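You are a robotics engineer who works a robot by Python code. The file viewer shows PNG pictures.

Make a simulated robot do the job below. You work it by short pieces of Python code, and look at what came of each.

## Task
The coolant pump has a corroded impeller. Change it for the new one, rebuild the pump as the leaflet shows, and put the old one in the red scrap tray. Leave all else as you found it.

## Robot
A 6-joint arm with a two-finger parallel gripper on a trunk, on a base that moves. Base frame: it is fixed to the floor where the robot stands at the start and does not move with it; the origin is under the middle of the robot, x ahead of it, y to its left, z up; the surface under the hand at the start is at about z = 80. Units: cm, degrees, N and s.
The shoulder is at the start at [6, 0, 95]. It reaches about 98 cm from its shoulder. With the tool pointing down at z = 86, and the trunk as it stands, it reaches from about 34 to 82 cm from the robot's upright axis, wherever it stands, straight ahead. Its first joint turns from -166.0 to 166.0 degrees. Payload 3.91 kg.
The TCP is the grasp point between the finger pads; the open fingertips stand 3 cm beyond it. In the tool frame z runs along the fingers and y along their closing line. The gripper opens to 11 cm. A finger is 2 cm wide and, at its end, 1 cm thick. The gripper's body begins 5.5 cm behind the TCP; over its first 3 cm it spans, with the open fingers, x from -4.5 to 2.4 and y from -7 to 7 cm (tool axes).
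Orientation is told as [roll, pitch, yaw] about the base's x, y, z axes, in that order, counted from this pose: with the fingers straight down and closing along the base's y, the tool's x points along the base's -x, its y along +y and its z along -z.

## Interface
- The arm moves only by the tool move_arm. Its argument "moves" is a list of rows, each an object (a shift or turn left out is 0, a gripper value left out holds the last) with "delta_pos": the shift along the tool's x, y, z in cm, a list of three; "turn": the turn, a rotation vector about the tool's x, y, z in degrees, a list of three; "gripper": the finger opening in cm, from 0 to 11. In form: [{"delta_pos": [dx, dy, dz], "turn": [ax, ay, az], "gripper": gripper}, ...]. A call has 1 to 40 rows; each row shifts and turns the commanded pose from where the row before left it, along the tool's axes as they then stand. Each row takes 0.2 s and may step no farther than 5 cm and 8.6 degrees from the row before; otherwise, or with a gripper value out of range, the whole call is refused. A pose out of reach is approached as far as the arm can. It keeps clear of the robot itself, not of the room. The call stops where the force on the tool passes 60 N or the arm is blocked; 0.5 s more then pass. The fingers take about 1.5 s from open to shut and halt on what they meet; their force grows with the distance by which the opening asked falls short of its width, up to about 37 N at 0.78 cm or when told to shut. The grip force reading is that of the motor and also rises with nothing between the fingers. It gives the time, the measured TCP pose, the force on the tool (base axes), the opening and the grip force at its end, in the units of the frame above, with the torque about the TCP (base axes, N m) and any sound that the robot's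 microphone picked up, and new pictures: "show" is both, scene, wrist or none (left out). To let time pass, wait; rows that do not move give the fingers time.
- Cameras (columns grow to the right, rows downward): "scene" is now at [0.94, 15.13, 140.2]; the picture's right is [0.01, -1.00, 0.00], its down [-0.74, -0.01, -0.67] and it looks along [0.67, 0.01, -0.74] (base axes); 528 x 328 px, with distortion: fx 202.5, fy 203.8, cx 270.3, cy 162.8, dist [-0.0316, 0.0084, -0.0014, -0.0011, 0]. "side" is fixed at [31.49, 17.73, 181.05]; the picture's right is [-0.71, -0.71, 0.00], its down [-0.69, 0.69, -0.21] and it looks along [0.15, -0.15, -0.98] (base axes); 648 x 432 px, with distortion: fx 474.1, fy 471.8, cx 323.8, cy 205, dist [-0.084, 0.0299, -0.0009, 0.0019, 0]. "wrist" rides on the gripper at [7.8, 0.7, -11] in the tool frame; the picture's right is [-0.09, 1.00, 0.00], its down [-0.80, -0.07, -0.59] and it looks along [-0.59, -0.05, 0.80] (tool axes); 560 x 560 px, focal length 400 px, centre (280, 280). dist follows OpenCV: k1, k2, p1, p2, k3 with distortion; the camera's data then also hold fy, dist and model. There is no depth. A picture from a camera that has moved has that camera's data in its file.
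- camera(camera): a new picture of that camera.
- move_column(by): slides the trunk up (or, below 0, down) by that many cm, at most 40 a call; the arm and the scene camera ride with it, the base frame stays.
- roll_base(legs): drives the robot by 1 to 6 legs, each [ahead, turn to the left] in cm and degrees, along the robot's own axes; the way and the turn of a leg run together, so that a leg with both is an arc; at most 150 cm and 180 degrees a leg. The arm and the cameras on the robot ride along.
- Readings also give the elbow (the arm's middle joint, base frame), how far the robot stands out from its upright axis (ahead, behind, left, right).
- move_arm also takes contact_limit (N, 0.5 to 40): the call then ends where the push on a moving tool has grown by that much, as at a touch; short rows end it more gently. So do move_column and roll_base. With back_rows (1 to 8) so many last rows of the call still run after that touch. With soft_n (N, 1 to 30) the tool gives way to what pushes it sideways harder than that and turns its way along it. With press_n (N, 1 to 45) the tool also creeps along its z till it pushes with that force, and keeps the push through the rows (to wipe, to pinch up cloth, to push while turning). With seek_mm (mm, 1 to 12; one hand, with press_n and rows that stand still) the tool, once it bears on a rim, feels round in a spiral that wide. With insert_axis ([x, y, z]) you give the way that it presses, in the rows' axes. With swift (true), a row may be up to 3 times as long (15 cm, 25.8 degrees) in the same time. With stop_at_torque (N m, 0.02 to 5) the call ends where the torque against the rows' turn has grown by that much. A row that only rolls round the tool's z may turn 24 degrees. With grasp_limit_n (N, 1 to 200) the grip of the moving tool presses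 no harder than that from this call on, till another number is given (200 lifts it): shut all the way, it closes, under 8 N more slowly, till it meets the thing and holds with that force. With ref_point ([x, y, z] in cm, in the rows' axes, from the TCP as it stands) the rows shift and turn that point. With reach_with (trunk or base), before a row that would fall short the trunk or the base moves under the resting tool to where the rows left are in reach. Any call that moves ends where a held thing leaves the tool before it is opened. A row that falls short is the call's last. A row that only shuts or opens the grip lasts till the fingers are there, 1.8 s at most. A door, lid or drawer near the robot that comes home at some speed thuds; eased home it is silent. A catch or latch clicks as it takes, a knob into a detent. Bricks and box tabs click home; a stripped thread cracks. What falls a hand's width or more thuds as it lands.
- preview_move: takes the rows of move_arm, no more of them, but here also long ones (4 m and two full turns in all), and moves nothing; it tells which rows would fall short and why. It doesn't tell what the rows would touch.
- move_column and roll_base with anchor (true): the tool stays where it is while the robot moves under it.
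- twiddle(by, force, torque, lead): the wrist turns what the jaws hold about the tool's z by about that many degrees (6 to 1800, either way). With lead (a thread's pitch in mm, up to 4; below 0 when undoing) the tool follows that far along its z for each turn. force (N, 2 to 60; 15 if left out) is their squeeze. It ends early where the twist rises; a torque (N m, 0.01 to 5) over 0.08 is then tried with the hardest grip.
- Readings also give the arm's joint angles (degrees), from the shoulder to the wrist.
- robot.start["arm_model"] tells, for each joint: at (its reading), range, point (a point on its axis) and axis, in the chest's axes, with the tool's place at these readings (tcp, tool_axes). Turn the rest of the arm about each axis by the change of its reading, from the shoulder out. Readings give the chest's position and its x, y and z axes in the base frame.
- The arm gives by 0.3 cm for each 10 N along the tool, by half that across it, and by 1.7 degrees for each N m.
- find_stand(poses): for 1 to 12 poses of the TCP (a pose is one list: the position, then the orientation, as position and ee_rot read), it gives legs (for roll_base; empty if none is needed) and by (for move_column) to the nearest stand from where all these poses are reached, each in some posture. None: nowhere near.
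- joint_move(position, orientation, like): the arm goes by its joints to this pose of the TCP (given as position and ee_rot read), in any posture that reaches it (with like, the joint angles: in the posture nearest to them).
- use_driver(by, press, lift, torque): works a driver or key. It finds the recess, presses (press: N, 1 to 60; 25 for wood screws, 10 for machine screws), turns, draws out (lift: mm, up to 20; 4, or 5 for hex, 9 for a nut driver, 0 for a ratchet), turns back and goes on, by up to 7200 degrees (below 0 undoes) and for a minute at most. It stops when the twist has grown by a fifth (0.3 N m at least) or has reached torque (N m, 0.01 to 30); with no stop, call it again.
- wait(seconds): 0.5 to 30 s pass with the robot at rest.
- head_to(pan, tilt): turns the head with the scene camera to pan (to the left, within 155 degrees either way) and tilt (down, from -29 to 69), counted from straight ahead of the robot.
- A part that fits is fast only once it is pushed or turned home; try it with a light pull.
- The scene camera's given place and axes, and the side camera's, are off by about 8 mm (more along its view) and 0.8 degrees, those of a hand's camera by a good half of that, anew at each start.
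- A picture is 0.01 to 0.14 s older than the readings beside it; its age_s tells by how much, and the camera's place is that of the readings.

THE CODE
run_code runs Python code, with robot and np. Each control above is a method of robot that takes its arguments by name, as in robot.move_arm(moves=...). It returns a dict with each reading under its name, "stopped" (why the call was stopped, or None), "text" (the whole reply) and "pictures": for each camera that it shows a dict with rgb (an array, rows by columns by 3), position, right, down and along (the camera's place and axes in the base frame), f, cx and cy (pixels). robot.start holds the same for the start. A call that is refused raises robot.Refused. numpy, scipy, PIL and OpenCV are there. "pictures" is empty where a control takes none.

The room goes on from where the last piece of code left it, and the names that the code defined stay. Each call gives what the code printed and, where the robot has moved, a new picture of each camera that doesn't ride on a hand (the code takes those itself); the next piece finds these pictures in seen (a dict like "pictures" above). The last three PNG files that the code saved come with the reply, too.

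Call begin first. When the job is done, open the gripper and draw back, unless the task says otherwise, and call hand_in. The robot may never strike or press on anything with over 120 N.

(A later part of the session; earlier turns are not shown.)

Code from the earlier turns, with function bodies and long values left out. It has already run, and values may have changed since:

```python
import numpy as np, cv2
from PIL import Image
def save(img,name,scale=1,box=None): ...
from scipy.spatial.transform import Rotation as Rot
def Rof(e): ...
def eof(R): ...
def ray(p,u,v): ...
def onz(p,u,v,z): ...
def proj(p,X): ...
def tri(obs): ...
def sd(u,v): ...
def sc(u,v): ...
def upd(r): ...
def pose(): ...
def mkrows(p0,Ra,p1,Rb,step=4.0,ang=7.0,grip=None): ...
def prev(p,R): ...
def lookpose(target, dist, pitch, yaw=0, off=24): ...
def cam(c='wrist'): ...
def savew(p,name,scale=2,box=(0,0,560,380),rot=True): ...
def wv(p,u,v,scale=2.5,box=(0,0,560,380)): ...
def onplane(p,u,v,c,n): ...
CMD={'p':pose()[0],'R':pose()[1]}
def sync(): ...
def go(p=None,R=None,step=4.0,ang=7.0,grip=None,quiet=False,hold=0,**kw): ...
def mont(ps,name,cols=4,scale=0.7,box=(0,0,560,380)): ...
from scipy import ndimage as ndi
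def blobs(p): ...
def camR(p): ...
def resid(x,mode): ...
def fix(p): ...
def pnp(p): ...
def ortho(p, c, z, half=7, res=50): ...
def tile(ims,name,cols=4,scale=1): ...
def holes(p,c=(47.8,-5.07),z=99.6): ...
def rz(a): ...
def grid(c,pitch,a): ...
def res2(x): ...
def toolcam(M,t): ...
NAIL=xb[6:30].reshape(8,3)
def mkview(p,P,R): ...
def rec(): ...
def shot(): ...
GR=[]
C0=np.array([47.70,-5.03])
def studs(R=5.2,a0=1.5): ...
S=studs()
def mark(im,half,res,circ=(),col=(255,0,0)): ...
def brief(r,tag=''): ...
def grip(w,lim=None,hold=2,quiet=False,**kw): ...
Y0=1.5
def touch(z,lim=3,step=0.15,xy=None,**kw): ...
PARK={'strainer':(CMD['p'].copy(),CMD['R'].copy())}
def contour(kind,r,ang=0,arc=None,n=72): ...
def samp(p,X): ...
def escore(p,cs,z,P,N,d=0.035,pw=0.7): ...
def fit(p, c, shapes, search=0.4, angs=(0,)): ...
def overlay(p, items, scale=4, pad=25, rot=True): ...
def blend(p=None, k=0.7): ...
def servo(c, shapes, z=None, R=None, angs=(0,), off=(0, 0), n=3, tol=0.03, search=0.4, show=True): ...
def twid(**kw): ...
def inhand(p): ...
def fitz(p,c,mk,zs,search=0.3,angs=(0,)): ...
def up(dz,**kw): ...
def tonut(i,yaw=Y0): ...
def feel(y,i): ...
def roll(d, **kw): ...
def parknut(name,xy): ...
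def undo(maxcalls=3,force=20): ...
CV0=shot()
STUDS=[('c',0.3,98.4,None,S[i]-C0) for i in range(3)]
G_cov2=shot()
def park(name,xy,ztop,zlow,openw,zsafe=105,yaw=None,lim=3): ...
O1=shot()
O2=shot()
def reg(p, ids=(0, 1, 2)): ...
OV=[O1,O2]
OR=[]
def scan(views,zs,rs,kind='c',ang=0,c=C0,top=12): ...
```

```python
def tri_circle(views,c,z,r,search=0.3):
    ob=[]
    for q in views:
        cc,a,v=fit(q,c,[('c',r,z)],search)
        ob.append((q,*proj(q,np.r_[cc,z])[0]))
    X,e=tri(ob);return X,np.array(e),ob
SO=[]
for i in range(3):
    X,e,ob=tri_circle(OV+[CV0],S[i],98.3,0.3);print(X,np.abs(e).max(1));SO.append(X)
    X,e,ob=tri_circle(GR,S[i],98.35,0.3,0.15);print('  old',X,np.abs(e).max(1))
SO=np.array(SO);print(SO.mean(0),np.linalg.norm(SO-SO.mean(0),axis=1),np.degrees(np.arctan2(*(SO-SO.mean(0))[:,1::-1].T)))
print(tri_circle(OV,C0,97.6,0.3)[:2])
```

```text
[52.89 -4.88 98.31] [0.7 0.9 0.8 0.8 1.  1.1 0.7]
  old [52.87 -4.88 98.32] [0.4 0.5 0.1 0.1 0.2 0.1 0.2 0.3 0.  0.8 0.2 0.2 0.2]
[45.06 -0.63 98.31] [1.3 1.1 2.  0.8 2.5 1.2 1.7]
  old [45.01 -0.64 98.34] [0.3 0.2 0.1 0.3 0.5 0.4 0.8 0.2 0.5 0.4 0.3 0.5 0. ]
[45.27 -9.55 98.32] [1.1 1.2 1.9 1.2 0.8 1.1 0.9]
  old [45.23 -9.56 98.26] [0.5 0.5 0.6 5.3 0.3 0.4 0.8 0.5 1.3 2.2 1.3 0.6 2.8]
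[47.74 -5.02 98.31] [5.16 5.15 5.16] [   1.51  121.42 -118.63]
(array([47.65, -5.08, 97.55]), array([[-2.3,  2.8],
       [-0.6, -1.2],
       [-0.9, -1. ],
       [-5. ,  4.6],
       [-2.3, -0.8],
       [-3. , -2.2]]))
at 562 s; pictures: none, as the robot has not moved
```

```python
C0=np.array([47.72,-5.03]);S=studs(5.17,1.5);ZS=98.28
STUDS=[('c',0.3,ZS,None,S[i]-C0) for i in range(3)]
def reg(p,ids=(0,1,2)):
    c,a,v=fit(p,C0,[STUDS[i] for i in ids],0.3)
    d=np.r_[C0-c,0];return mkview(p,p['P']+d,p['Rt']),d,v
OR=[reg(p)[0] for p in OV]
scan(OR,np.arange(94,98.5,0.05),np.arange(0.25,1.4,0.025))
scan(OR,np.arange(93,97,0.05),np.arange(3,4.5,0.04))
scan(OR,np.arange(96,98,0.05),np.arange(0.6,0.72,0.025),'h',91.5,top=3)
scan(OR,np.arange(83,95,0.05),np.array([4.15,4.2,4.25]))
SNUT=[('h',0.65,97.15),('c',0.3,97.6),('c',1.2,96.45)]
go([*C0,102],[0,0,Y0],hold=2,quiet=True,grip=2.6);blend()
cc,a,p=servo(C0,SNUT,102,[0,0,Y0],angs=range(60,120,4))
```

```text
[(96.5, 1.18, 15.8), (96.6, 1.15, 15.8), (97.65, 0.3, 15.1), (97.2, 0.45, 13.8), (97.55, 0.43, 12.6), (96.9, 0.4, 11.2), (96.5, 0.65, 11.2), (95.05, 1.13, 11.0), (97.0, 0.45, 11.0), (97.2, 0.68, 10.9), (96.95, 0.3, 10.6), (97.75, 0.43, 10.6)]
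[(96.35, 4.16, 19.4), (95.0, 3.56, 17.3), (96.4, 4.44, 14.8), (96.95, 3.8, 9.0), (94.15, 4.04, 7.8), (95.55, 3.28, 7.7), (93.5, 4.32, 7.6), (93.25, 3.92, 7.5), (95.6, 4.0, 7.5), (93.35, 4.36, 7.5), (95.7, 4.0, 7.5), (93.8, 4.2, 7.4)]
[(96.55, 0.62, 11.8), (97.2, 0.65, 11.6), (96.0, 0.6, 8.6)]
[(93.9, 4.15, 7.4), (93.8, 4.2, 7.4), (93.4, 4.25, 7.0), (93.55, 4.25, 7.0), (93.15, 4.25, 6.8), (92.85, 4.15, 6.1), (92.3, 4.15, 5.8), (90.25, 4.25, 5.2), (90.5, 4.25, 5.1), (91.5, 4.2, 5.0), (90.9, 4.25, 5.0), (90.8, 4.25, 5.0)]
 servo 0 fit [47.76 -5.  ] 90.0 12.9 d [-0.19  0.05] P [ 47.95  -5.05 102.01] [0.15 0.02 1.59]
 servo 1 fit [47.83 -4.96] 91.0 13.1 d [0.07 0.05] P [ 47.76  -5.02 101.99] [0.21 0.   1.59]
 servo 2 fit [47.82 -5.05] 92.0 12.8 d [ 0.11 -0.07] P [ 47.71  -4.99 102.19] [ 0.13 -0.01  1.64]
at 565 s; pictures: scene, side, o.png
```

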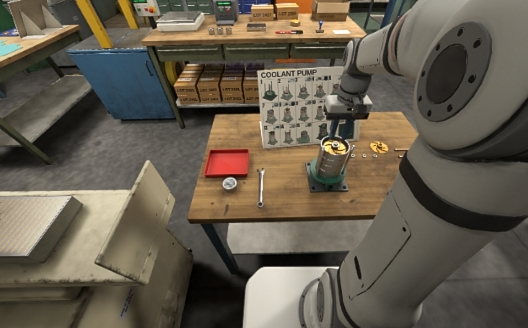

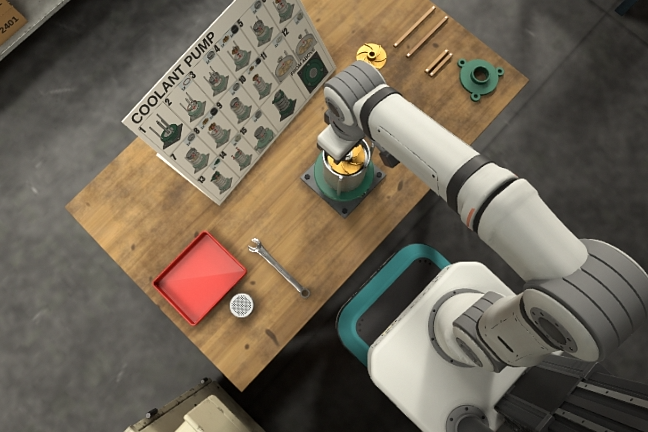

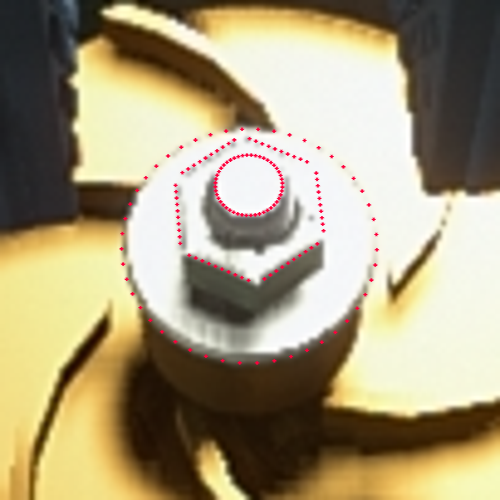

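```python
CMD['p'][:2]+=[0.04,-0.03]
go([*C0,99.7],[0,0,Y0],step=0.5,contact_limit=4,hold=2);b0=shot()
grip(0,200,hold=3)
for d in (2,4,7,10,15,25):
    r=go(None,[0,0,Y0+d],hold=3)
    if abs(r['wrist_torque'][2])>0.6:break
b1=shot()
tile([ortho(q,C0,95.4,4.5,60) for q in (b0,b1)],'m.png',2)
```

```text
t 566.7 p [47.78, -4.97, 99.92] e [0.2, 0.0, 1.6] F [0.09, -0.01, 0.16] T [-0.02, 0.01, -0.04] op 2.62 g 0.1 stop None
grip t 568.1 p [47.79, -4.98, 99.87] e [0.1, 0.0, 1.6] F [0.21, -0.11, -0.01] T [-0.08, 0.05, 0.0] op 1.21 g 37.1 stop None
 t 569.0 p [47.79, -4.97, 99.87] e [-0.1, 0.0, 3.4] F [-0.04, 0.32, 0.66] T [-0.03, 0.03, -0.01] op 1.21 g 36.8 stop None
 t 569.9 p [47.79, -4.97, 99.87] e [0.1, 0.0, 5.5] F [-0.38, 0.22, 0.89] T [0.0, 0.02, -0.01] op 1.21 g 37.0 stop None
 t 570.8 p [47.78, -4.96, 99.87] e [0.1, -0.2, 8.4] F [2.54, 0.16, 0.78] T [0.02, -0.01, -0.05] op 1.21 g 37.6 stop None
 t 571.7 p [47.77, -4.96, 99.87] e [0.1, -0.3, 11.4] F [3.05, 0.32, 0.69] T [0.04, -0.05, -0.06] op 1.21 g 37.0 stop None
 t 572.6 p [47.76, -4.95, 99.87] e [0.0, -0.4, 16.5] F [3.2, 0.12, 1.19] T [0.01, -0.03, -0.06] op 1.21 g 37.4 stop None
 t 573.7 p [47.75, -4.93, 99.87] e [-0.1, -0.4, 26.4] F [2.82, 0.5, 0.7] T [0.04, -0.09, -0.06] op 1.22 g 37.1 stop None
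at 574 s; pictures: scene, side, m.png
```

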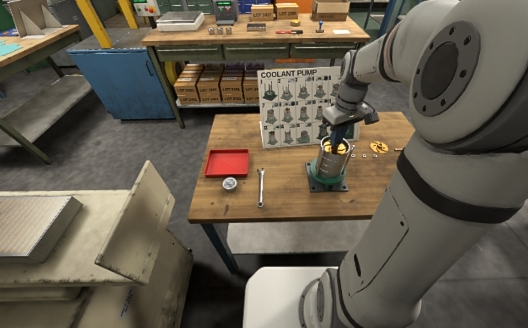

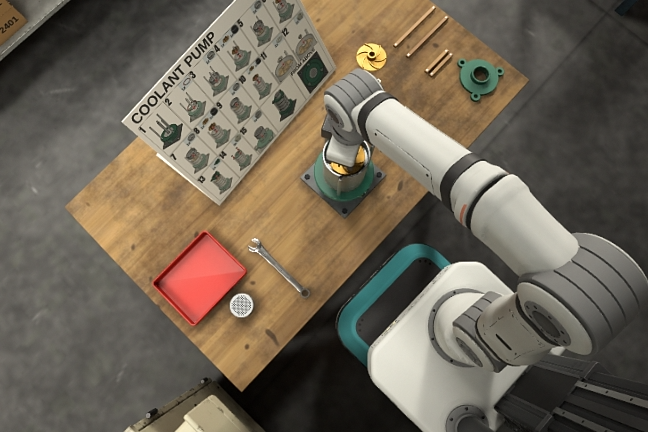

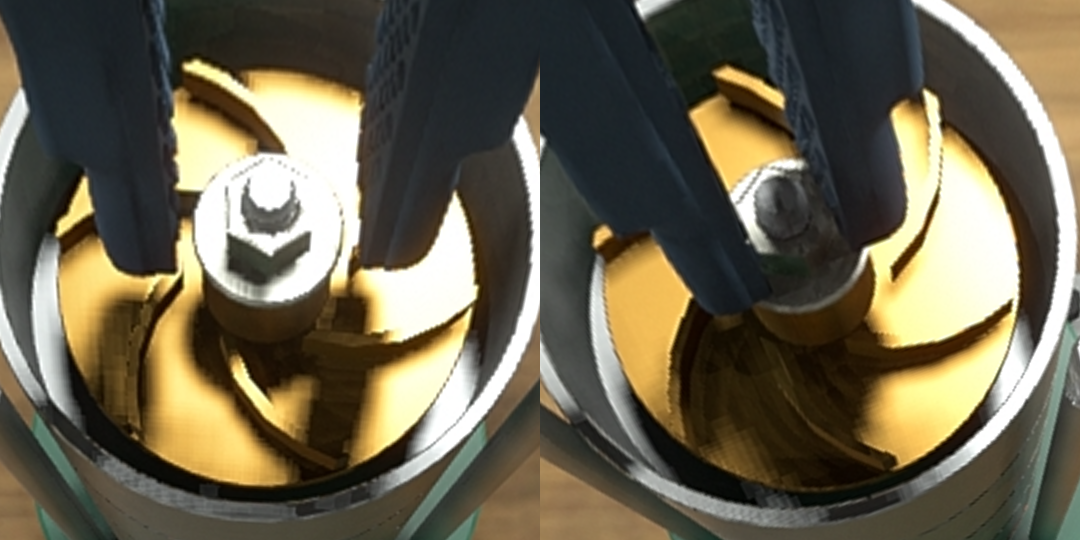

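```python
grip(2.2,quiet=True);up(-0.15,contact_limit=3,hold=2)
r=undo()
p=shot();savew(p,'w.png',4,(160,100,400,330))
```

```text
t 575.8 p [47.56, -5.07, 99.54] e [0.0, -0.1, 26.4] F [0.69, 0.0, 1.32] T [-0.03, -0.03, -0.04] op 2.22 g 0.0 stop stopped in row 3: the force on the tool changed by as much as was asked; the commanded pose now lies on the row's line, as far along as the tool got
   >> stopped in row 3: the force on the tool changed by as much as was asked; the commanded pose now lies on the row's line, as far along as the tool got
twiddle t 639.4 p [47.72, -5.03, 99.74] e [0.6, 0.0, 146.2] F [-0.27, 0.16, 0.17] T [0.02, 0.01, -0.03] op 2.14 g 0.0 stop None
   >> fingers rolled: -840.0
   >> strokes: 7
twiddle t 686.8 p [47.79, -4.98, 100.6] e [0.3, -0.5, 136.4] F [0.0, -0.3, -0.2] T [0.03, -0.04, 0.01] op 1.24 g 17.0 stop it has come off its thread and is still held
   >> fingers rolled: -650.0
   >> strokes: 5
   >> stopped: it has come off its thread and is still held
total -1490.0
at 687 s; pictures: scene, side, w.png
```

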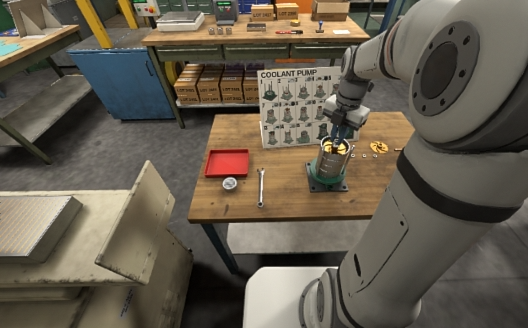

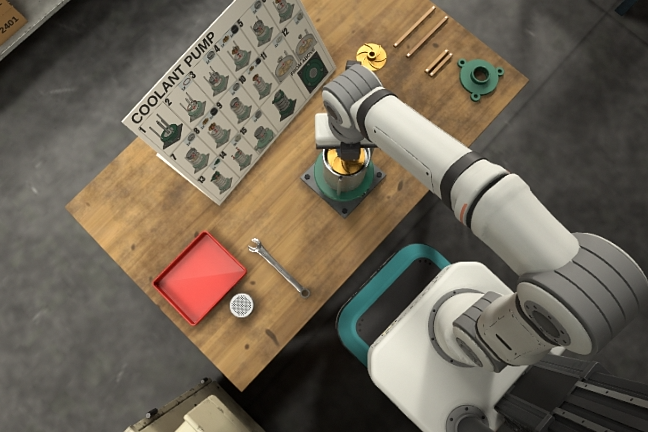

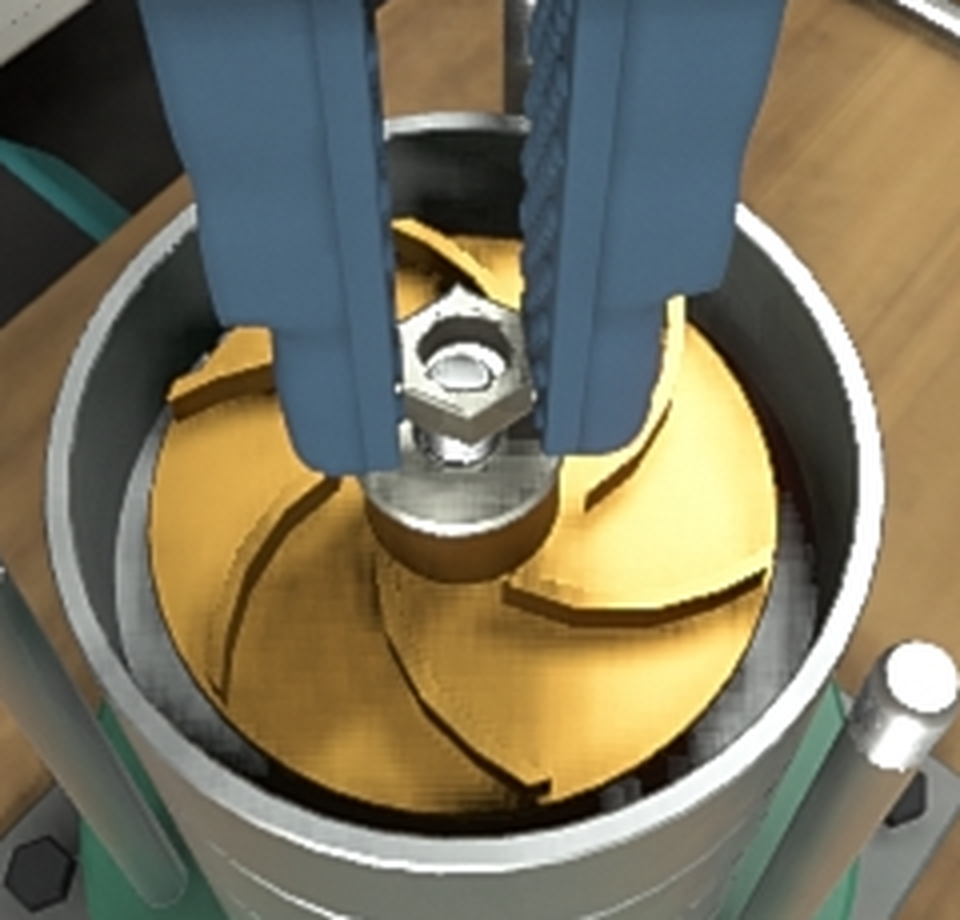

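```python
def servo(c,shapes,z=None,R=None,angs=(0,),off=(0,0),n=3,tol=0.045,search=0.4,show=True,gain=0.8):
    c=np.array(c[:2],float);dzs=[]
    for i in range(n):
        p=shot();dzs.append(p['P'][2]-CMD['p'][2])
        p=mkview(p,np.r_[p['P'][:2],CMD['p'][2]+np.mean(dzs)*len(dzs)/(len(dzs)+0.4)],p['Rt'])
        cc,a,v=fit(p,c,shapes,search,angs)
        o=p['P']+p['Rt']@np.array([*off,3.0]);d=cc-o[:2]
        print(' servo',i,'fit',cc,a,round(float(v),1),'d',d,'dz',round(dzs[-1],2),eof(p['Rt']))
        if np.linalg.norm(d)<tol or i==n-1:break
        t=CMD['p'].copy();t[:2]+=d*(1 if np.linalg.norm(d)>0.15 else gain)
        go(t,R,hold=2,quiet=True)
    CMD['p'][2]+=np.mean(dzs)*len(dzs)/(len(dzs)+0.4)
    CMD['R']=Rot.from_rotvec(0.5*Rot.from_matrix(p['Rt']@CMD['R'].T).as_rotvec()).as_matrix()@CMD['R']
    o=CMD['R']@np.array([*off,3.0]);CMD['p'][:2]=c-o[:2]-d*0.7
    if show: save(overlay(p,[(cc,sh,a) for sh in shapes],500),'o.png')
    return cc,a,p
parknut('snut',(54,-22.5))
WASH=[('c',1.19,96.5),('c',0.3,97.65)]
go([*C0,104],[0,0,Y0],quiet=True,hold=1,grip=3.4);blend();go([*C0,101.5],[0,0,Y0],hold=2,quiet=True)
cc,a,p=servo(C0,WASH,101.5,[0,0,Y0]);savew(p,'w.png',4,(160,80,400,330))
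```

```text
(array([-0.06, -0.  ]), np.float64(-2.2999999999999994), np.float64(90.0), np.float32(23.736313))
 t 699.5 p [53.95, -22.47, 83.0] e [0.2, -0.2, 1.3] F [-0.5, 1.1, 0.5] T [-0.03, 0.0, 0.0] op 1.2 g 37.3 stop stopped in row 12: the force on the tool changed by as much as was asked; the commanded pose now lies on the row's line, as far along as the tool got
   >> stopped in row 12: the force on the tool changed by as much as was asked; the commanded pose now lies on the row's line, as far along as the tool got
 servo 0 fit [47.77 -5.02] 0 12.7 d [ 0.   -0.12] dz 0.11 [-0.12 -0.21  1.33]
 servo 1 fit [47.64 -4.98] 0 12.6 d [-0.11  0.01] dz -0.0 [-0.12 -0.19  1.39]
 servo 2 fit [47.71 -5.  ] 0 12.3 d [ 0.05 -0.02] dz 0.12 [-0.13 -0.18  1.44]
at 707 s; pictures: scene, side, w0.png, o.png, w.png
```

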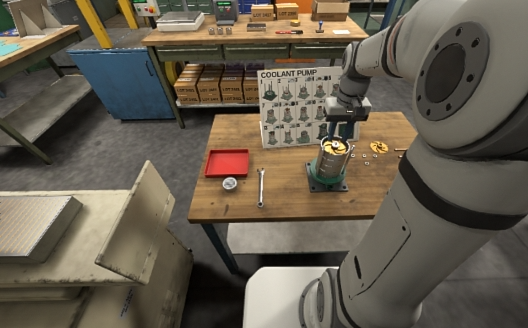

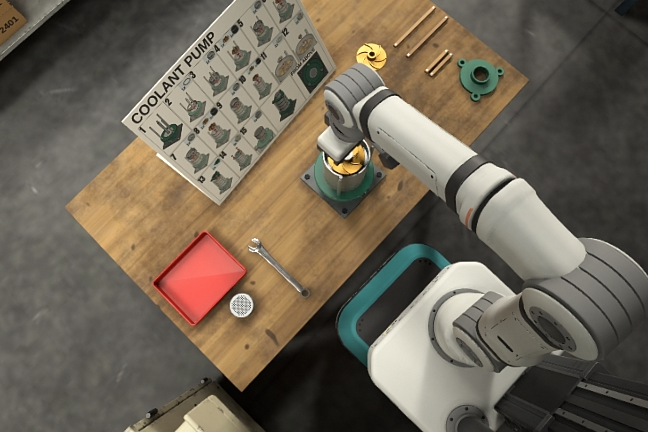

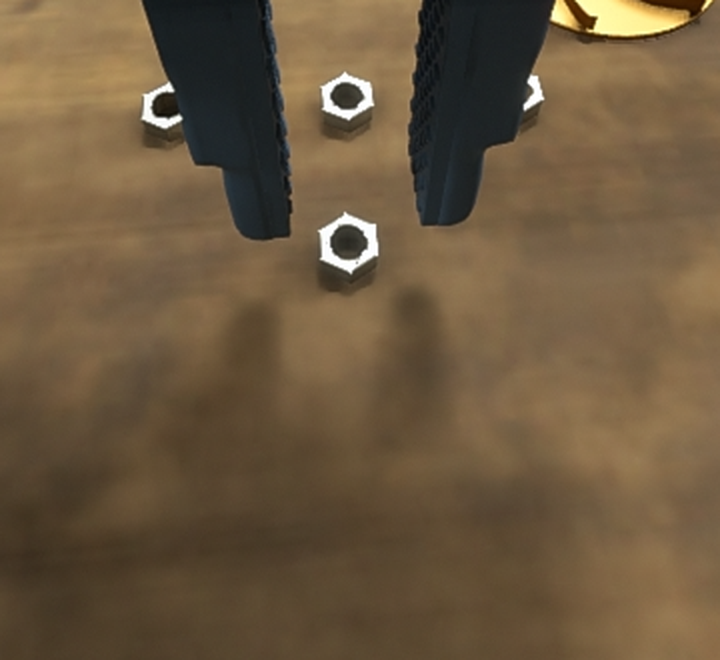

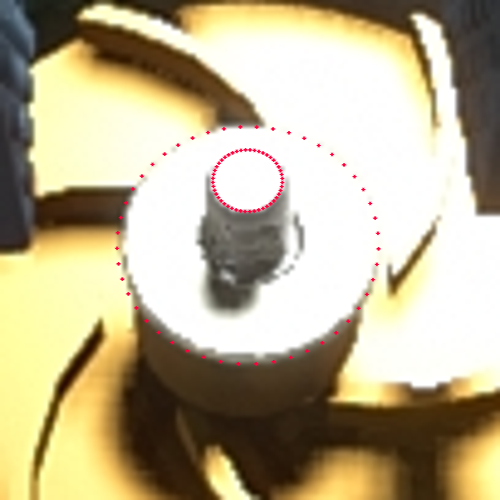

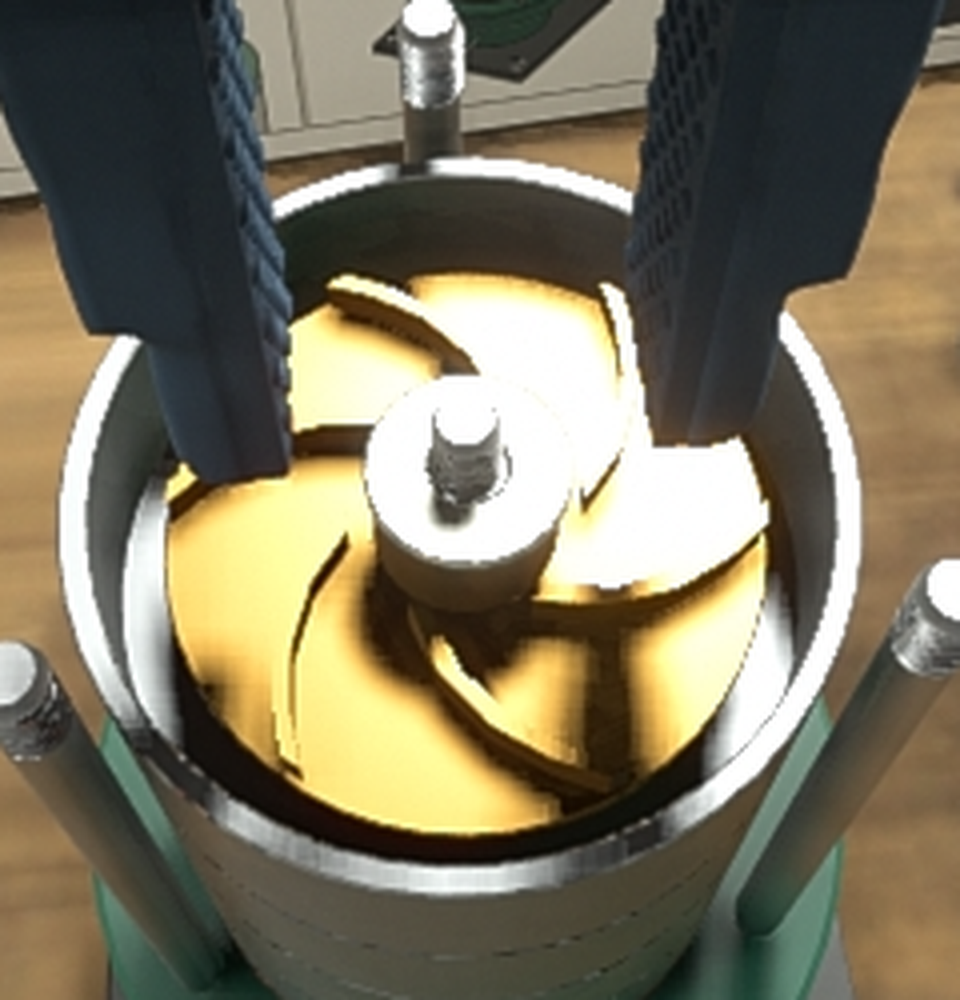

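```python
go([*C0,99.1],[0,0,Y0],step=0.5,contact_limit=4,hold=2)
grip(0,8,hold=4);G_w=shot()
r=go([*C0,99.5],step=0.15,contact_limit=6,hold=3);b1=shot()
def crop(p,box=(190,110,370,290),n=720): return np.array(Image.fromarray(p['rgb']).crop(box).rotate(180).resize((n,int(n*(box[3]-box[1])/(box[2]-box[0]))),Image.BICUBIC))
tile([crop(G_w),crop(b1)],'m.png',2)
```

```text
t 708.1 p [47.68, -5.01, 98.87] e [-0.1, -0.2, 1.4] F [0.49, 0.15, -0.33] T [0.01, -0.01, -0.02] op 3.42 g 0.1 stop None
grip t 710.3 p [47.72, -5.01, 98.84] e [0.2, 0.1, 1.4] F [0.22, -0.22, 0.1] T [0.02, -0.01, 0.01] op 2.36 g 6.7 stop None
 t 711.7 p [47.72, -5.0, 99.25] e [0.1, 0.1, 1.4] F [1.95, -3.36, -1.19] T [-0.08, -0.05, -0.04] op 2.36 g 7.2 stop None
at 712 s; pictures: scene, side, m.png
```

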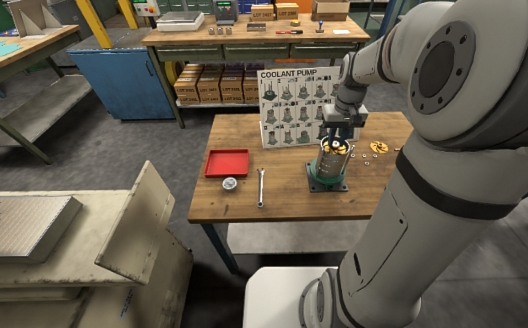

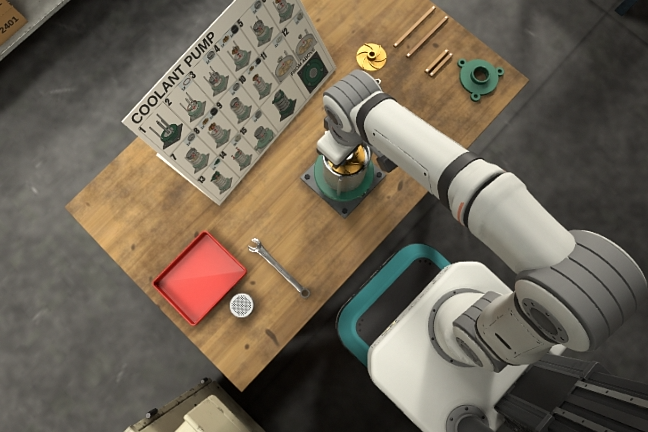

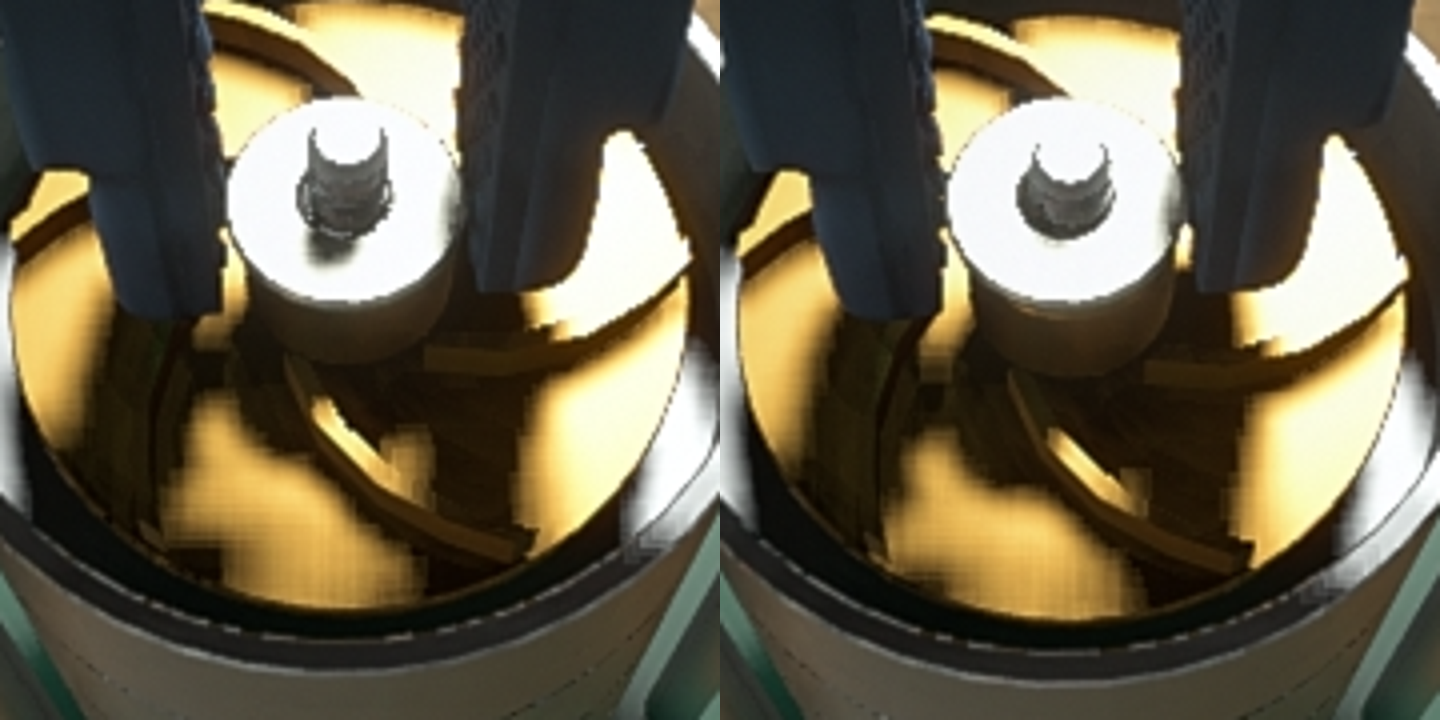

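```python
go(CMD['p']+[0.03,-0.05,0.3],step=0.15,contact_limit=6,hold=3)
up(1.2,step=0.2,contact_limit=6,hold=3);G_w2=shot()
print(fitz(inhand(G_w2),(0,0),lambda z:[('c',1.2,z),('c',0.46,z)],np.arange(-2.8,-2.0,0.1)))
BS=NAIL[4:].mean(0)[:2];print(BS)
go([*C0,104],quiet=True);go([*BS,104],[0,0,Y0+90],step=3,quiet=True);go([*BS,85.5],step=3,hold=2);p=shot();blend(p)
savew(p,'w.png',3,(130,50,430,330))
b=blobs(p);print([onz(p,*u,80.8) for u in b])
```

```text
t 713.1 p [47.69, -4.96, 99.51] e [0.3, 0.2, 1.3] F [-0.32, -0.04, 0.0] T [-0.03, 0.02, 0.02] op 2.36 g 7.4 stop None
 t 715.3 p [47.68, -5.06, 100.81] e [0.3, 0.2, 1.3] F [0.05, 0.0, 0.18] T [-0.01, -0.03, -0.02] op 2.36 g 6.9 stop None
(array([0.17, 0.02]), np.float64(-2.8), 0, np.float32(20.91705))
[ 51.24 -40.95]
 t 720.9 p [51.17, -40.96, 85.04] e [0.4, -0.3, 91.4] F [0.08, -0.23, -0.49] T [0.02, 0.0, -0.01] op 2.36 g 6.9 stop None
[array([ 42.95, -46.11,  80.8 ]), array([ 50.52, -44.45,  80.8 ]), array([ 51.9 , -44.41,  80.8 ]), array([ 50.33, -37.56,  80.8 ]), array([ 51.72, -37.52,  80.8 ]), array([ 57.42, -37.38,  80.8 ]), array([ 61.35, -37.3 ,  80.8 ])]
at 721 s; pictures: scene, side, w.png
```

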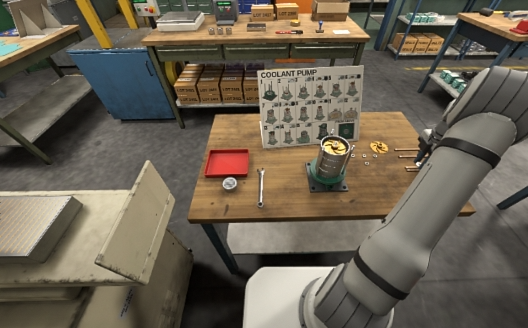

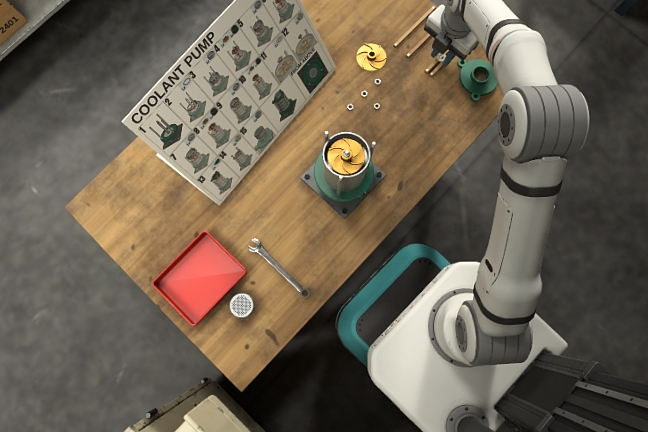

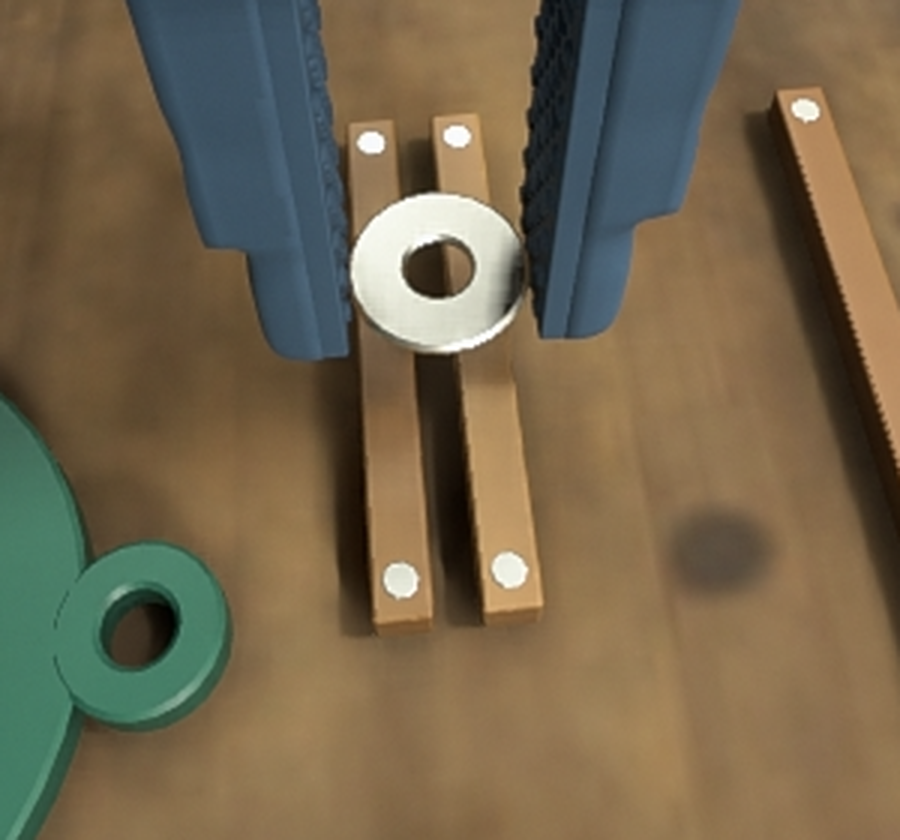

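```python
NB=[('c',0.22,80.82,None,NAIL[i,:2]-BS) for i in range(4,8)]
go([*BS,84.4],[0,0,Y0+90],hold=2)
cc,a,p=servo(BS,NB,None,[0,0,Y0+90])
r=touch(82.9,lim=2,step=0.08)
savew(shot(),'w.png',4,(160,100,400,330))
```

```text
t 721.7 p [51.2, -41.04, 84.47] e [-0.3, -0.2, 91.3] F [0.1, -0.24, -0.22] T [0.02, 0.01, -0.01] op 2.36 g 6.8 stop None
 servo 0 fit [ 51.17 -41.02] 0 19.5 d [-0.12  0.  ] dz 0.04 [-0.22 -0.21 91.32]
 servo 1 fit [ 51.25 -40.94] 0 20.0 d [-0.03  0.04] dz 0.08 [-0.23 -0.24 91.35]
 servo 2 fit [ 51.15 -40.92] 0 19.9 d [-0.04 -0.09] dz 0.05 [-0.24 -0.18 91.37]
 t 726.7 p [51.08, -40.88, 83.44] e [-0.2, -0.2, 91.3] F [-1.3, 0.3, 1.4] T [0.04, 0.04, 0.0] op 2.36 g 7.4 stop stopped in row 15: the force on the tool changed by as much as was asked; the commanded pose now lies on the row's line, as far along as the tool got
   >> stopped in row 15: the force on the tool changed by as much as was asked; the commanded pose now lies on the row's line, as far along as the tool got
at 727 s; pictures: scene, side, o.png, w.png
```

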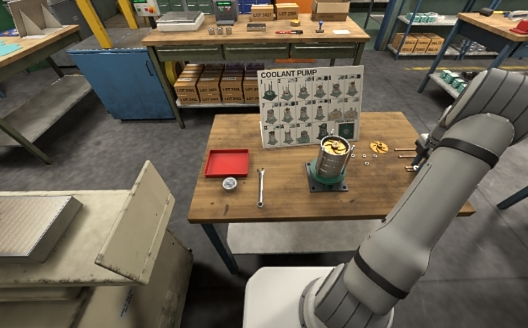

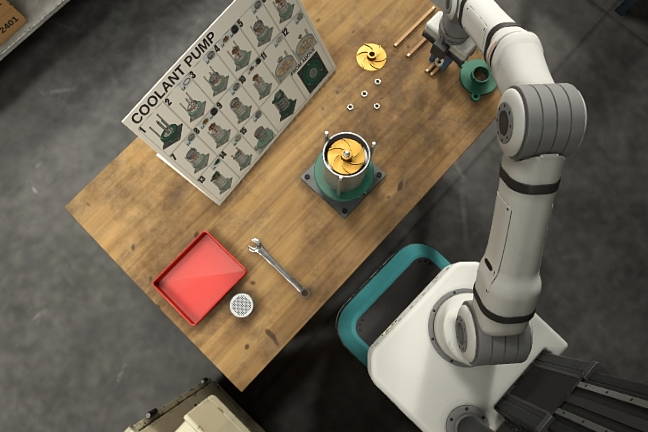

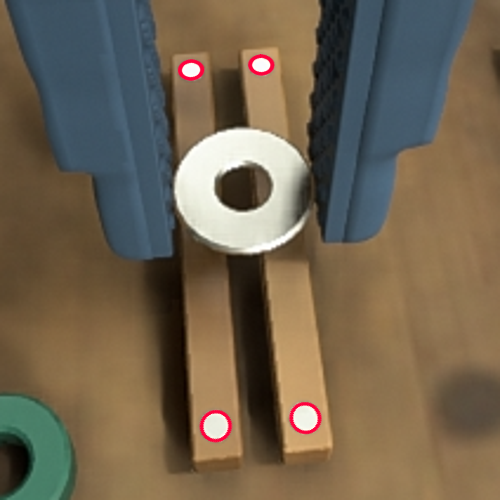

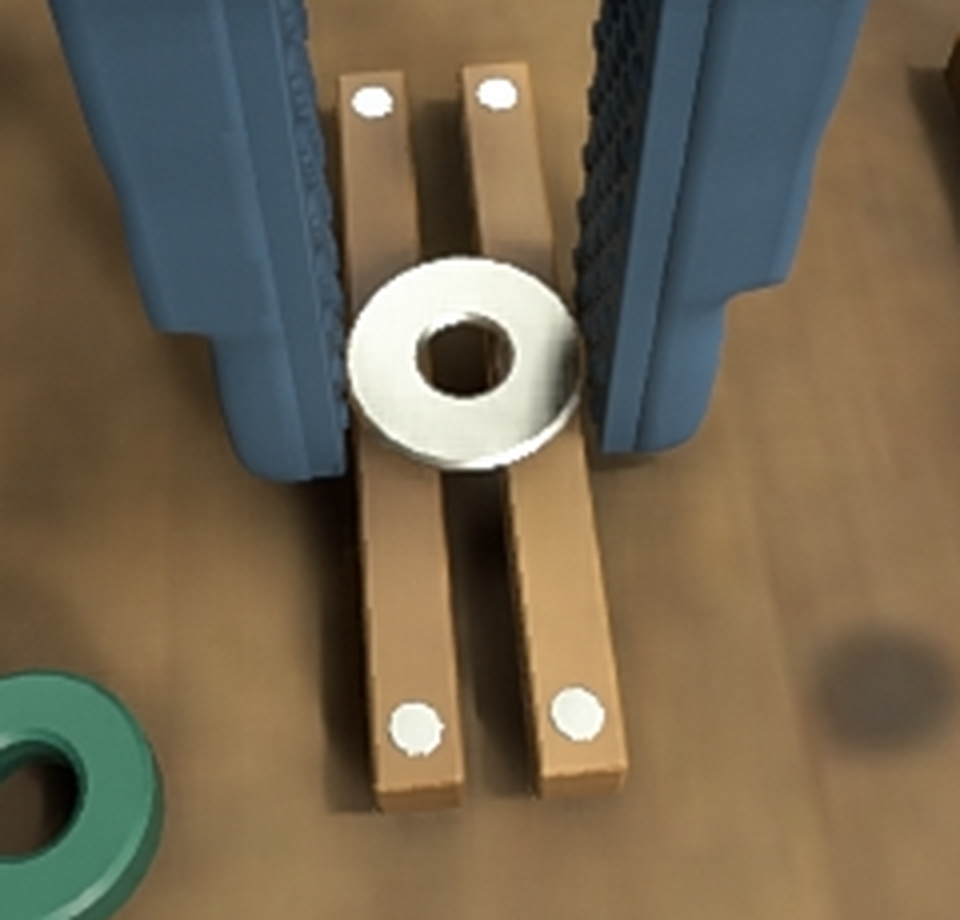

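```python
PARK['washer']=(CMD['p'].copy(),CMD['R'].copy())
grip(3.4,quiet=True);up(2,step=0.7,quiet=True,hold=1);savew(shot(),'w0.png',2,(130,50,430,330))
go([*BS,104],quiet=True);go([*C0,104],[0,0,Y0],quiet=True,hold=1,grip=6);blend()
go([C0[0]+3,C0[1],102],[0,12,Y0],hold=2,quiet=True);H1=shot()
go([*C0,101.5],[0,0,Y0],hold=2,quiet=True);H2=shot();blend(H2)
tile([crop(H1,(220,120,350,250)),crop(H2,(220,130,350,260))],'m.png',2)
HR=[reg(H1)[0],reg(H2)[0]]
scan(HR,np.arange(94,98.5,0.05),np.arange(0.25,1.4,0.025))
for a in range(0,60,5): print(a,end=' ');scan(HR,np.arange(96,96.6,0.05),np.arange(0.5,0.72,0.025),'h',a,top=1)
```

```text
[(96.45, 0.65, 19.7), (96.8, 0.5, 18.4), (96.45, 0.53, 18.2), (96.6, 0.53, 18.0), (97.3, 0.55, 16.9), (97.7, 0.35, 16.7), (96.4, 1.03, 16.4), (97.45, 0.5, 15.8), (97.9, 0.43, 15.4), (96.4, 0.35, 15.1), (96.5, 0.38, 15.1), (96.45, 1.1, 15.1)]
0 [(96.55, 0.6, 16.9)]
5 [(96.45, 0.58, 17.0)]
10 [(96.25, 0.53, 16.9)]
15 [(96.25, 0.5, 17.3)]
20 [(96.25, 0.5, 17.8)]
25 [(96.45, 0.63, 19.4)]
30 [(96.45, 0.63, 21.9)]
35 [(96.45, 0.63, 22.8)]
40 [(96.5, 0.63, 21.6)]
45 [(96.5, 0.63, 19.5)]
50 [(96.55, 0.6, 17.7)]
55 [(96.55, 0.6, 17.2)]
at 735 s; pictures: scene, side, w0.png, m.png
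```

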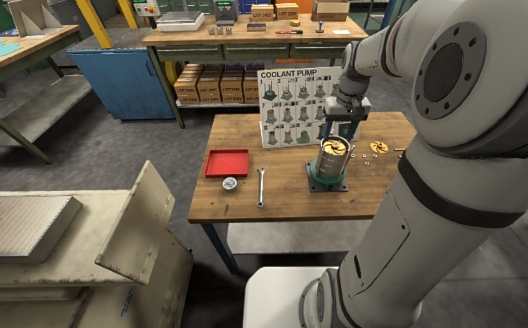

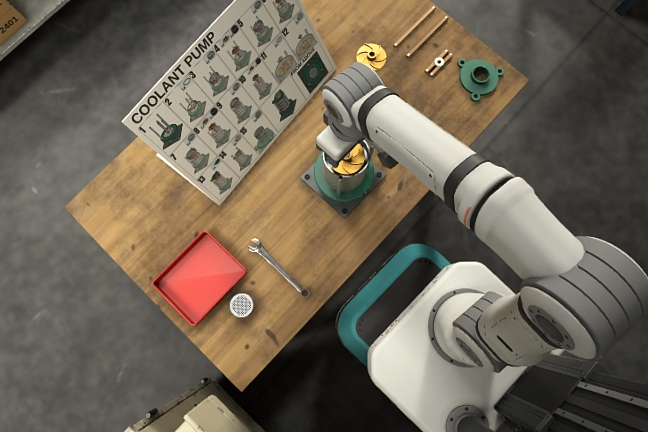

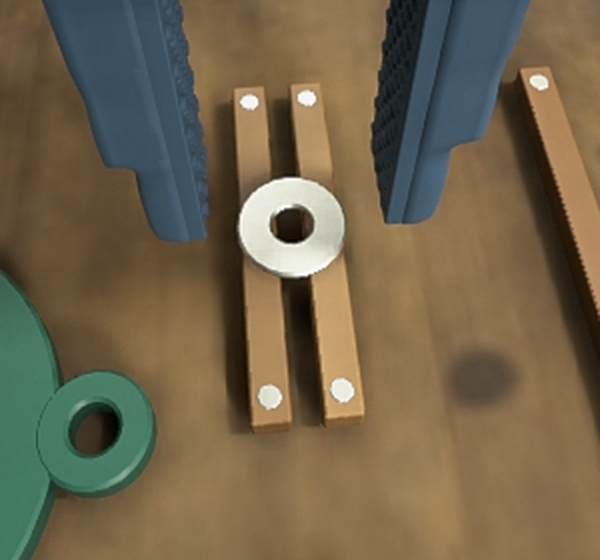

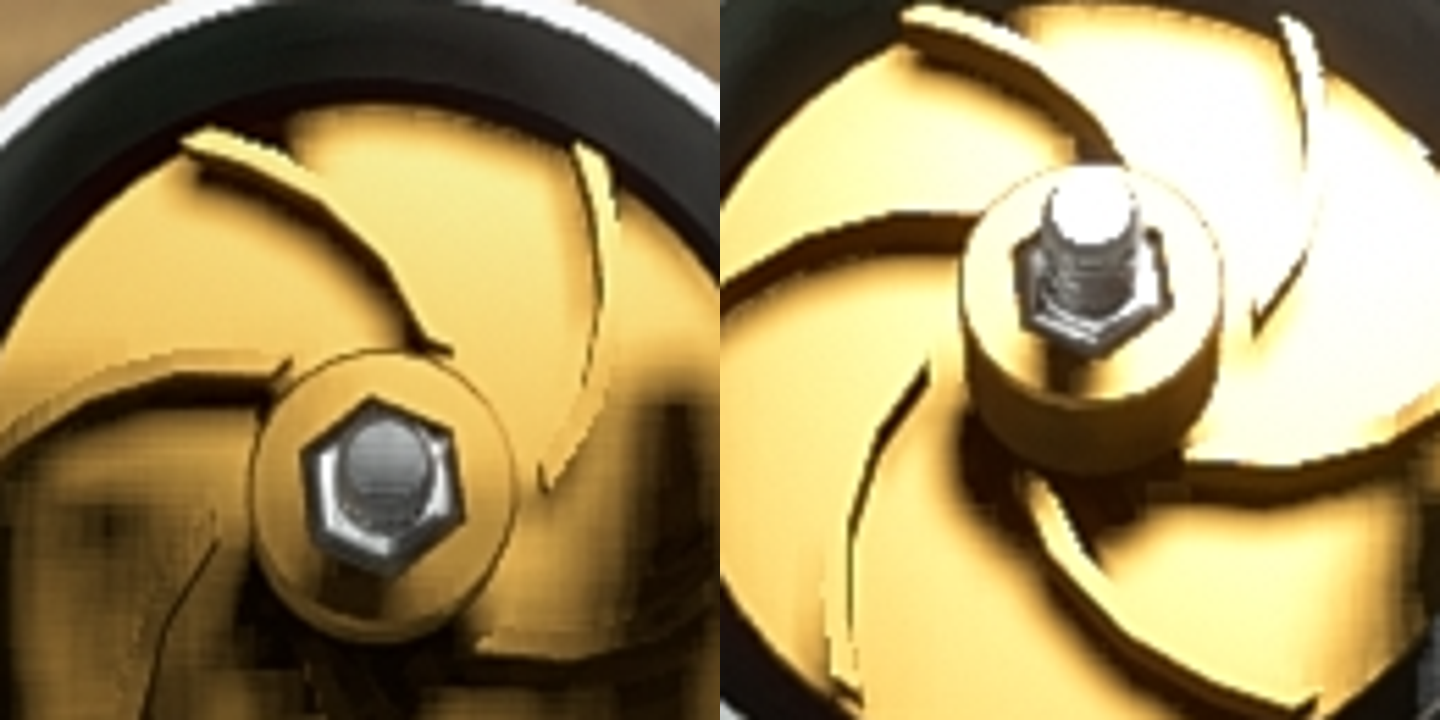

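```python
def HUB(z): return [('c',1.1,z),('h',0.635,z)]
def lift(dzs,lim=10,step=0.25,k=0.012):
    # lift in stages, easing sideways along any lateral force
    for dz in dzs:
        r=up(dz,step=step,contact_limit=lim,hold=3)
        if r['stopped']:return r
        F=np.array(r['mean force'][:2])
        if np.linalg.norm(F)>1.5: go(CMD['p']+[*(F*k),0],quiet=True)
    return r
def setz(z,n=2,**kw):
    # go to height z as read, closing the loop on the reading
    r=go([*CMD['p'][:2],z],hold=2,quiet=True,**kw)
    if r['stopped']: return r
    e=r['position'][2]-z
    if abs(e)>0.1:
        CMD['p'][2]+=e*0.85;r=go([*CMD['p'][:2],z],hold=2,quiet=True,**kw)
    brief(r,'setz');return r
grip(3.2,quiet=True);go([*C0,101.0],[0,0,Y0],hold=2,quiet=True)
cc,a,p=servo(C0,HUB(96.4),None,[0,0,Y0],angs=range(80,104,4))
go([*C0,99.2],step=0.5,contact_limit=4,quiet=True);setz(98.7,step=0.25,contact_limit=3)
grip(0,20,hold=4);G_i4=shot()
lift([0.3,0.5,0.7,0.8,1.2])
G_i4b=shot();tile([crop(G_i4,(170,100,390,320)),crop(G_i4b,(170,100,390,320))],'m.png',2)
```

```text
servo 0 fit [47.74 -4.98] 95.0 18.1 d [0.07 0.02] dz -0.02 [0.01 0.08 1.49]
 servo 1 fit [47.76 -4.95] 95.0 18.0 d [-0.02  0.02] dz -0.01 [-0.02  0.19  1.47]
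setz t 742.4 p [47.65, -5.09, 98.68] e [0.0, 0.2, 1.4] F [-0.09, 0.26, -0.8] T [0.03, 0.0, 0.03] op 3.24 g 0.0 stop None
grip t 744.2 p [47.73, -5.04, 98.68] e [0.0, 0.2, 1.4] F [-0.22, -0.05, 0.52] T [-0.02, 0.01, -0.01] op 2.13 g 17.2 stop None
 t 745.4 p [47.8, -5.02, 98.91] e [0.0, 0.2, 1.4] F [0.03, 0.23, -0.8] T [0.0, 0.01, 0.02] op 2.13 g 17.7 stop None
 t 746.6 p [47.7, -5.12, 99.37] e [0.2, 0.2, 1.4] F [-0.11, 2.56, -1.69] T [0.08, -0.02, 0.01] op 2.13 g 17.1 stop None
 t 748.4 p [47.7, -4.94, 100.09] e [0.0, 0.1, 1.5] F [-0.68, 0.62, -1.25] T [0.04, 0.03, -0.01] op 2.13 g 17.3 stop None
 t 750.0 p [47.6, -5.13, 101.03] e [0.0, 0.0, 1.5] F [-0.1, 0.22, -1.05] T [0.02, 0.01, 0.02] op 2.13 g 17.5 stop None
 t 751.8 p [47.65, -5.09, 102.06] e [0.0, 0.0, 1.5] F [-0.06, 0.3, -1.09] T [-0.01, -0.02, -0.01] op 2.13 g 17.5 stop None
at 752 s; pictures: scene, side, o.png, m.png
```

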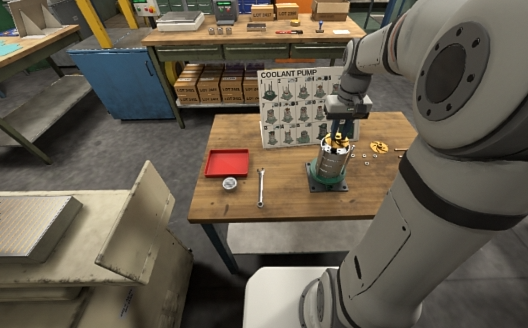

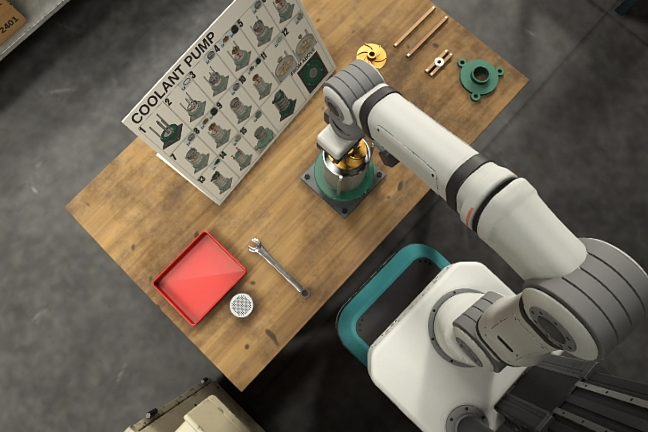

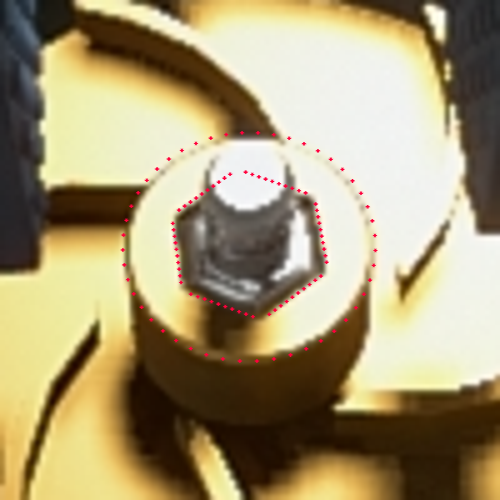

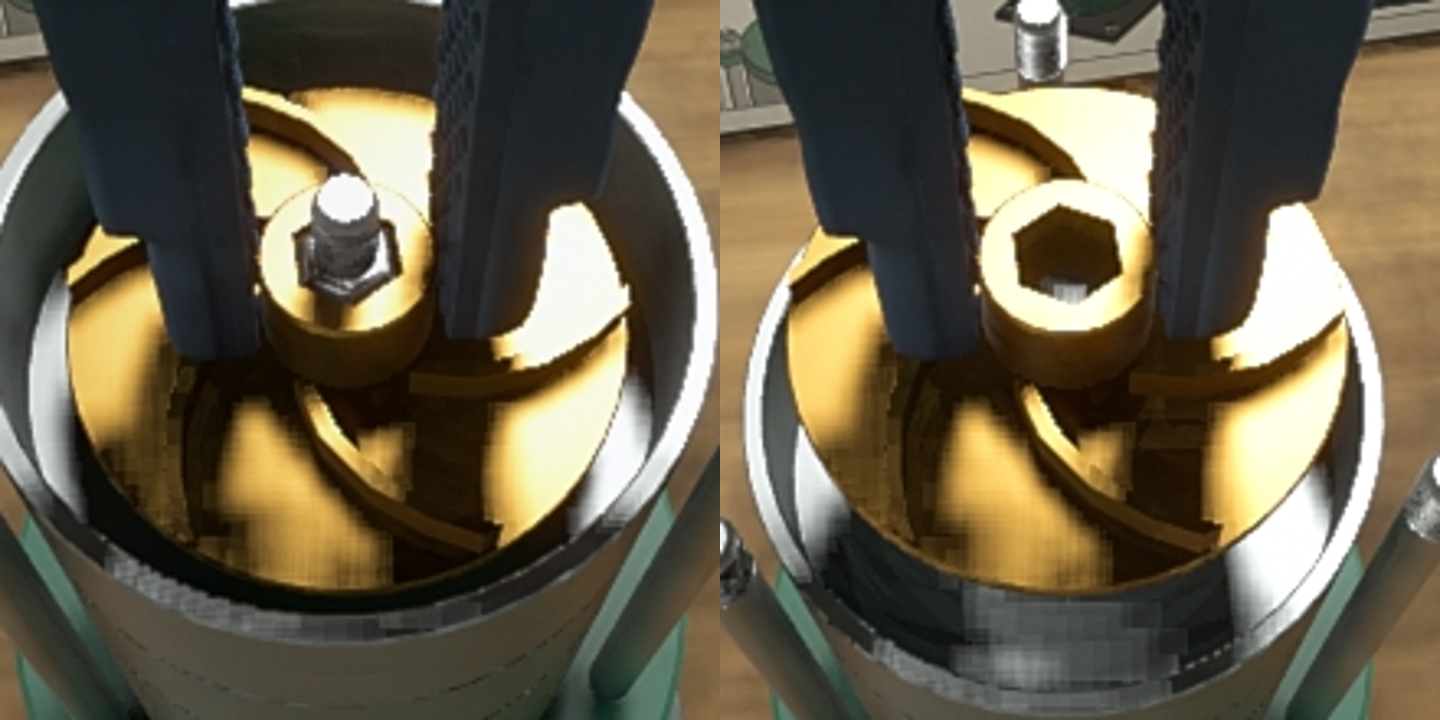

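```python
park('imp4',(50,-31),85.2,83,3.4,105,lim=2.5)
go([*C0,104],[0,0,Y0],quiet=True,hold=1,grip=11);blend()
go([C0[0]+4,C0[1],103],[0,12,Y0],hold=2,quiet=True);H1=shot()
go([*C0,103],[0,0,Y0],hold=2,quiet=True);H2=shot();blend(H2)
go([C0[0]-2,C0[1],103.5],[0,-12,Y0],hold=2,quiet=True);H3=shot()
go([*C0,103],[0,0,Y0],hold=2,quiet=True)
tile([crop(H1,(180,40,390,250)),crop(H2,(180,70,390,280)),crop(H3,(180,50,390,260))],'m.png',2)
```

```text
t 759.2 p [50.15, -30.99, 84.14] e [0.0, 0.1, 1.5] F [0.5, -0.3, -0.7] T [-0.04, 0.01, 0.01] op 2.13 g 17.7 stop stopped in row 10: the force on the tool changed by as much as was asked; the commanded pose now lies on the row's line, as far along as the tool got
   >> stopped in row 10: the force on the tool changed by as much as was asked; the commanded pose now lies on the row's line, as far along as the tool got
at 768 s; pictures: scene, side, w0.png, m.png
```

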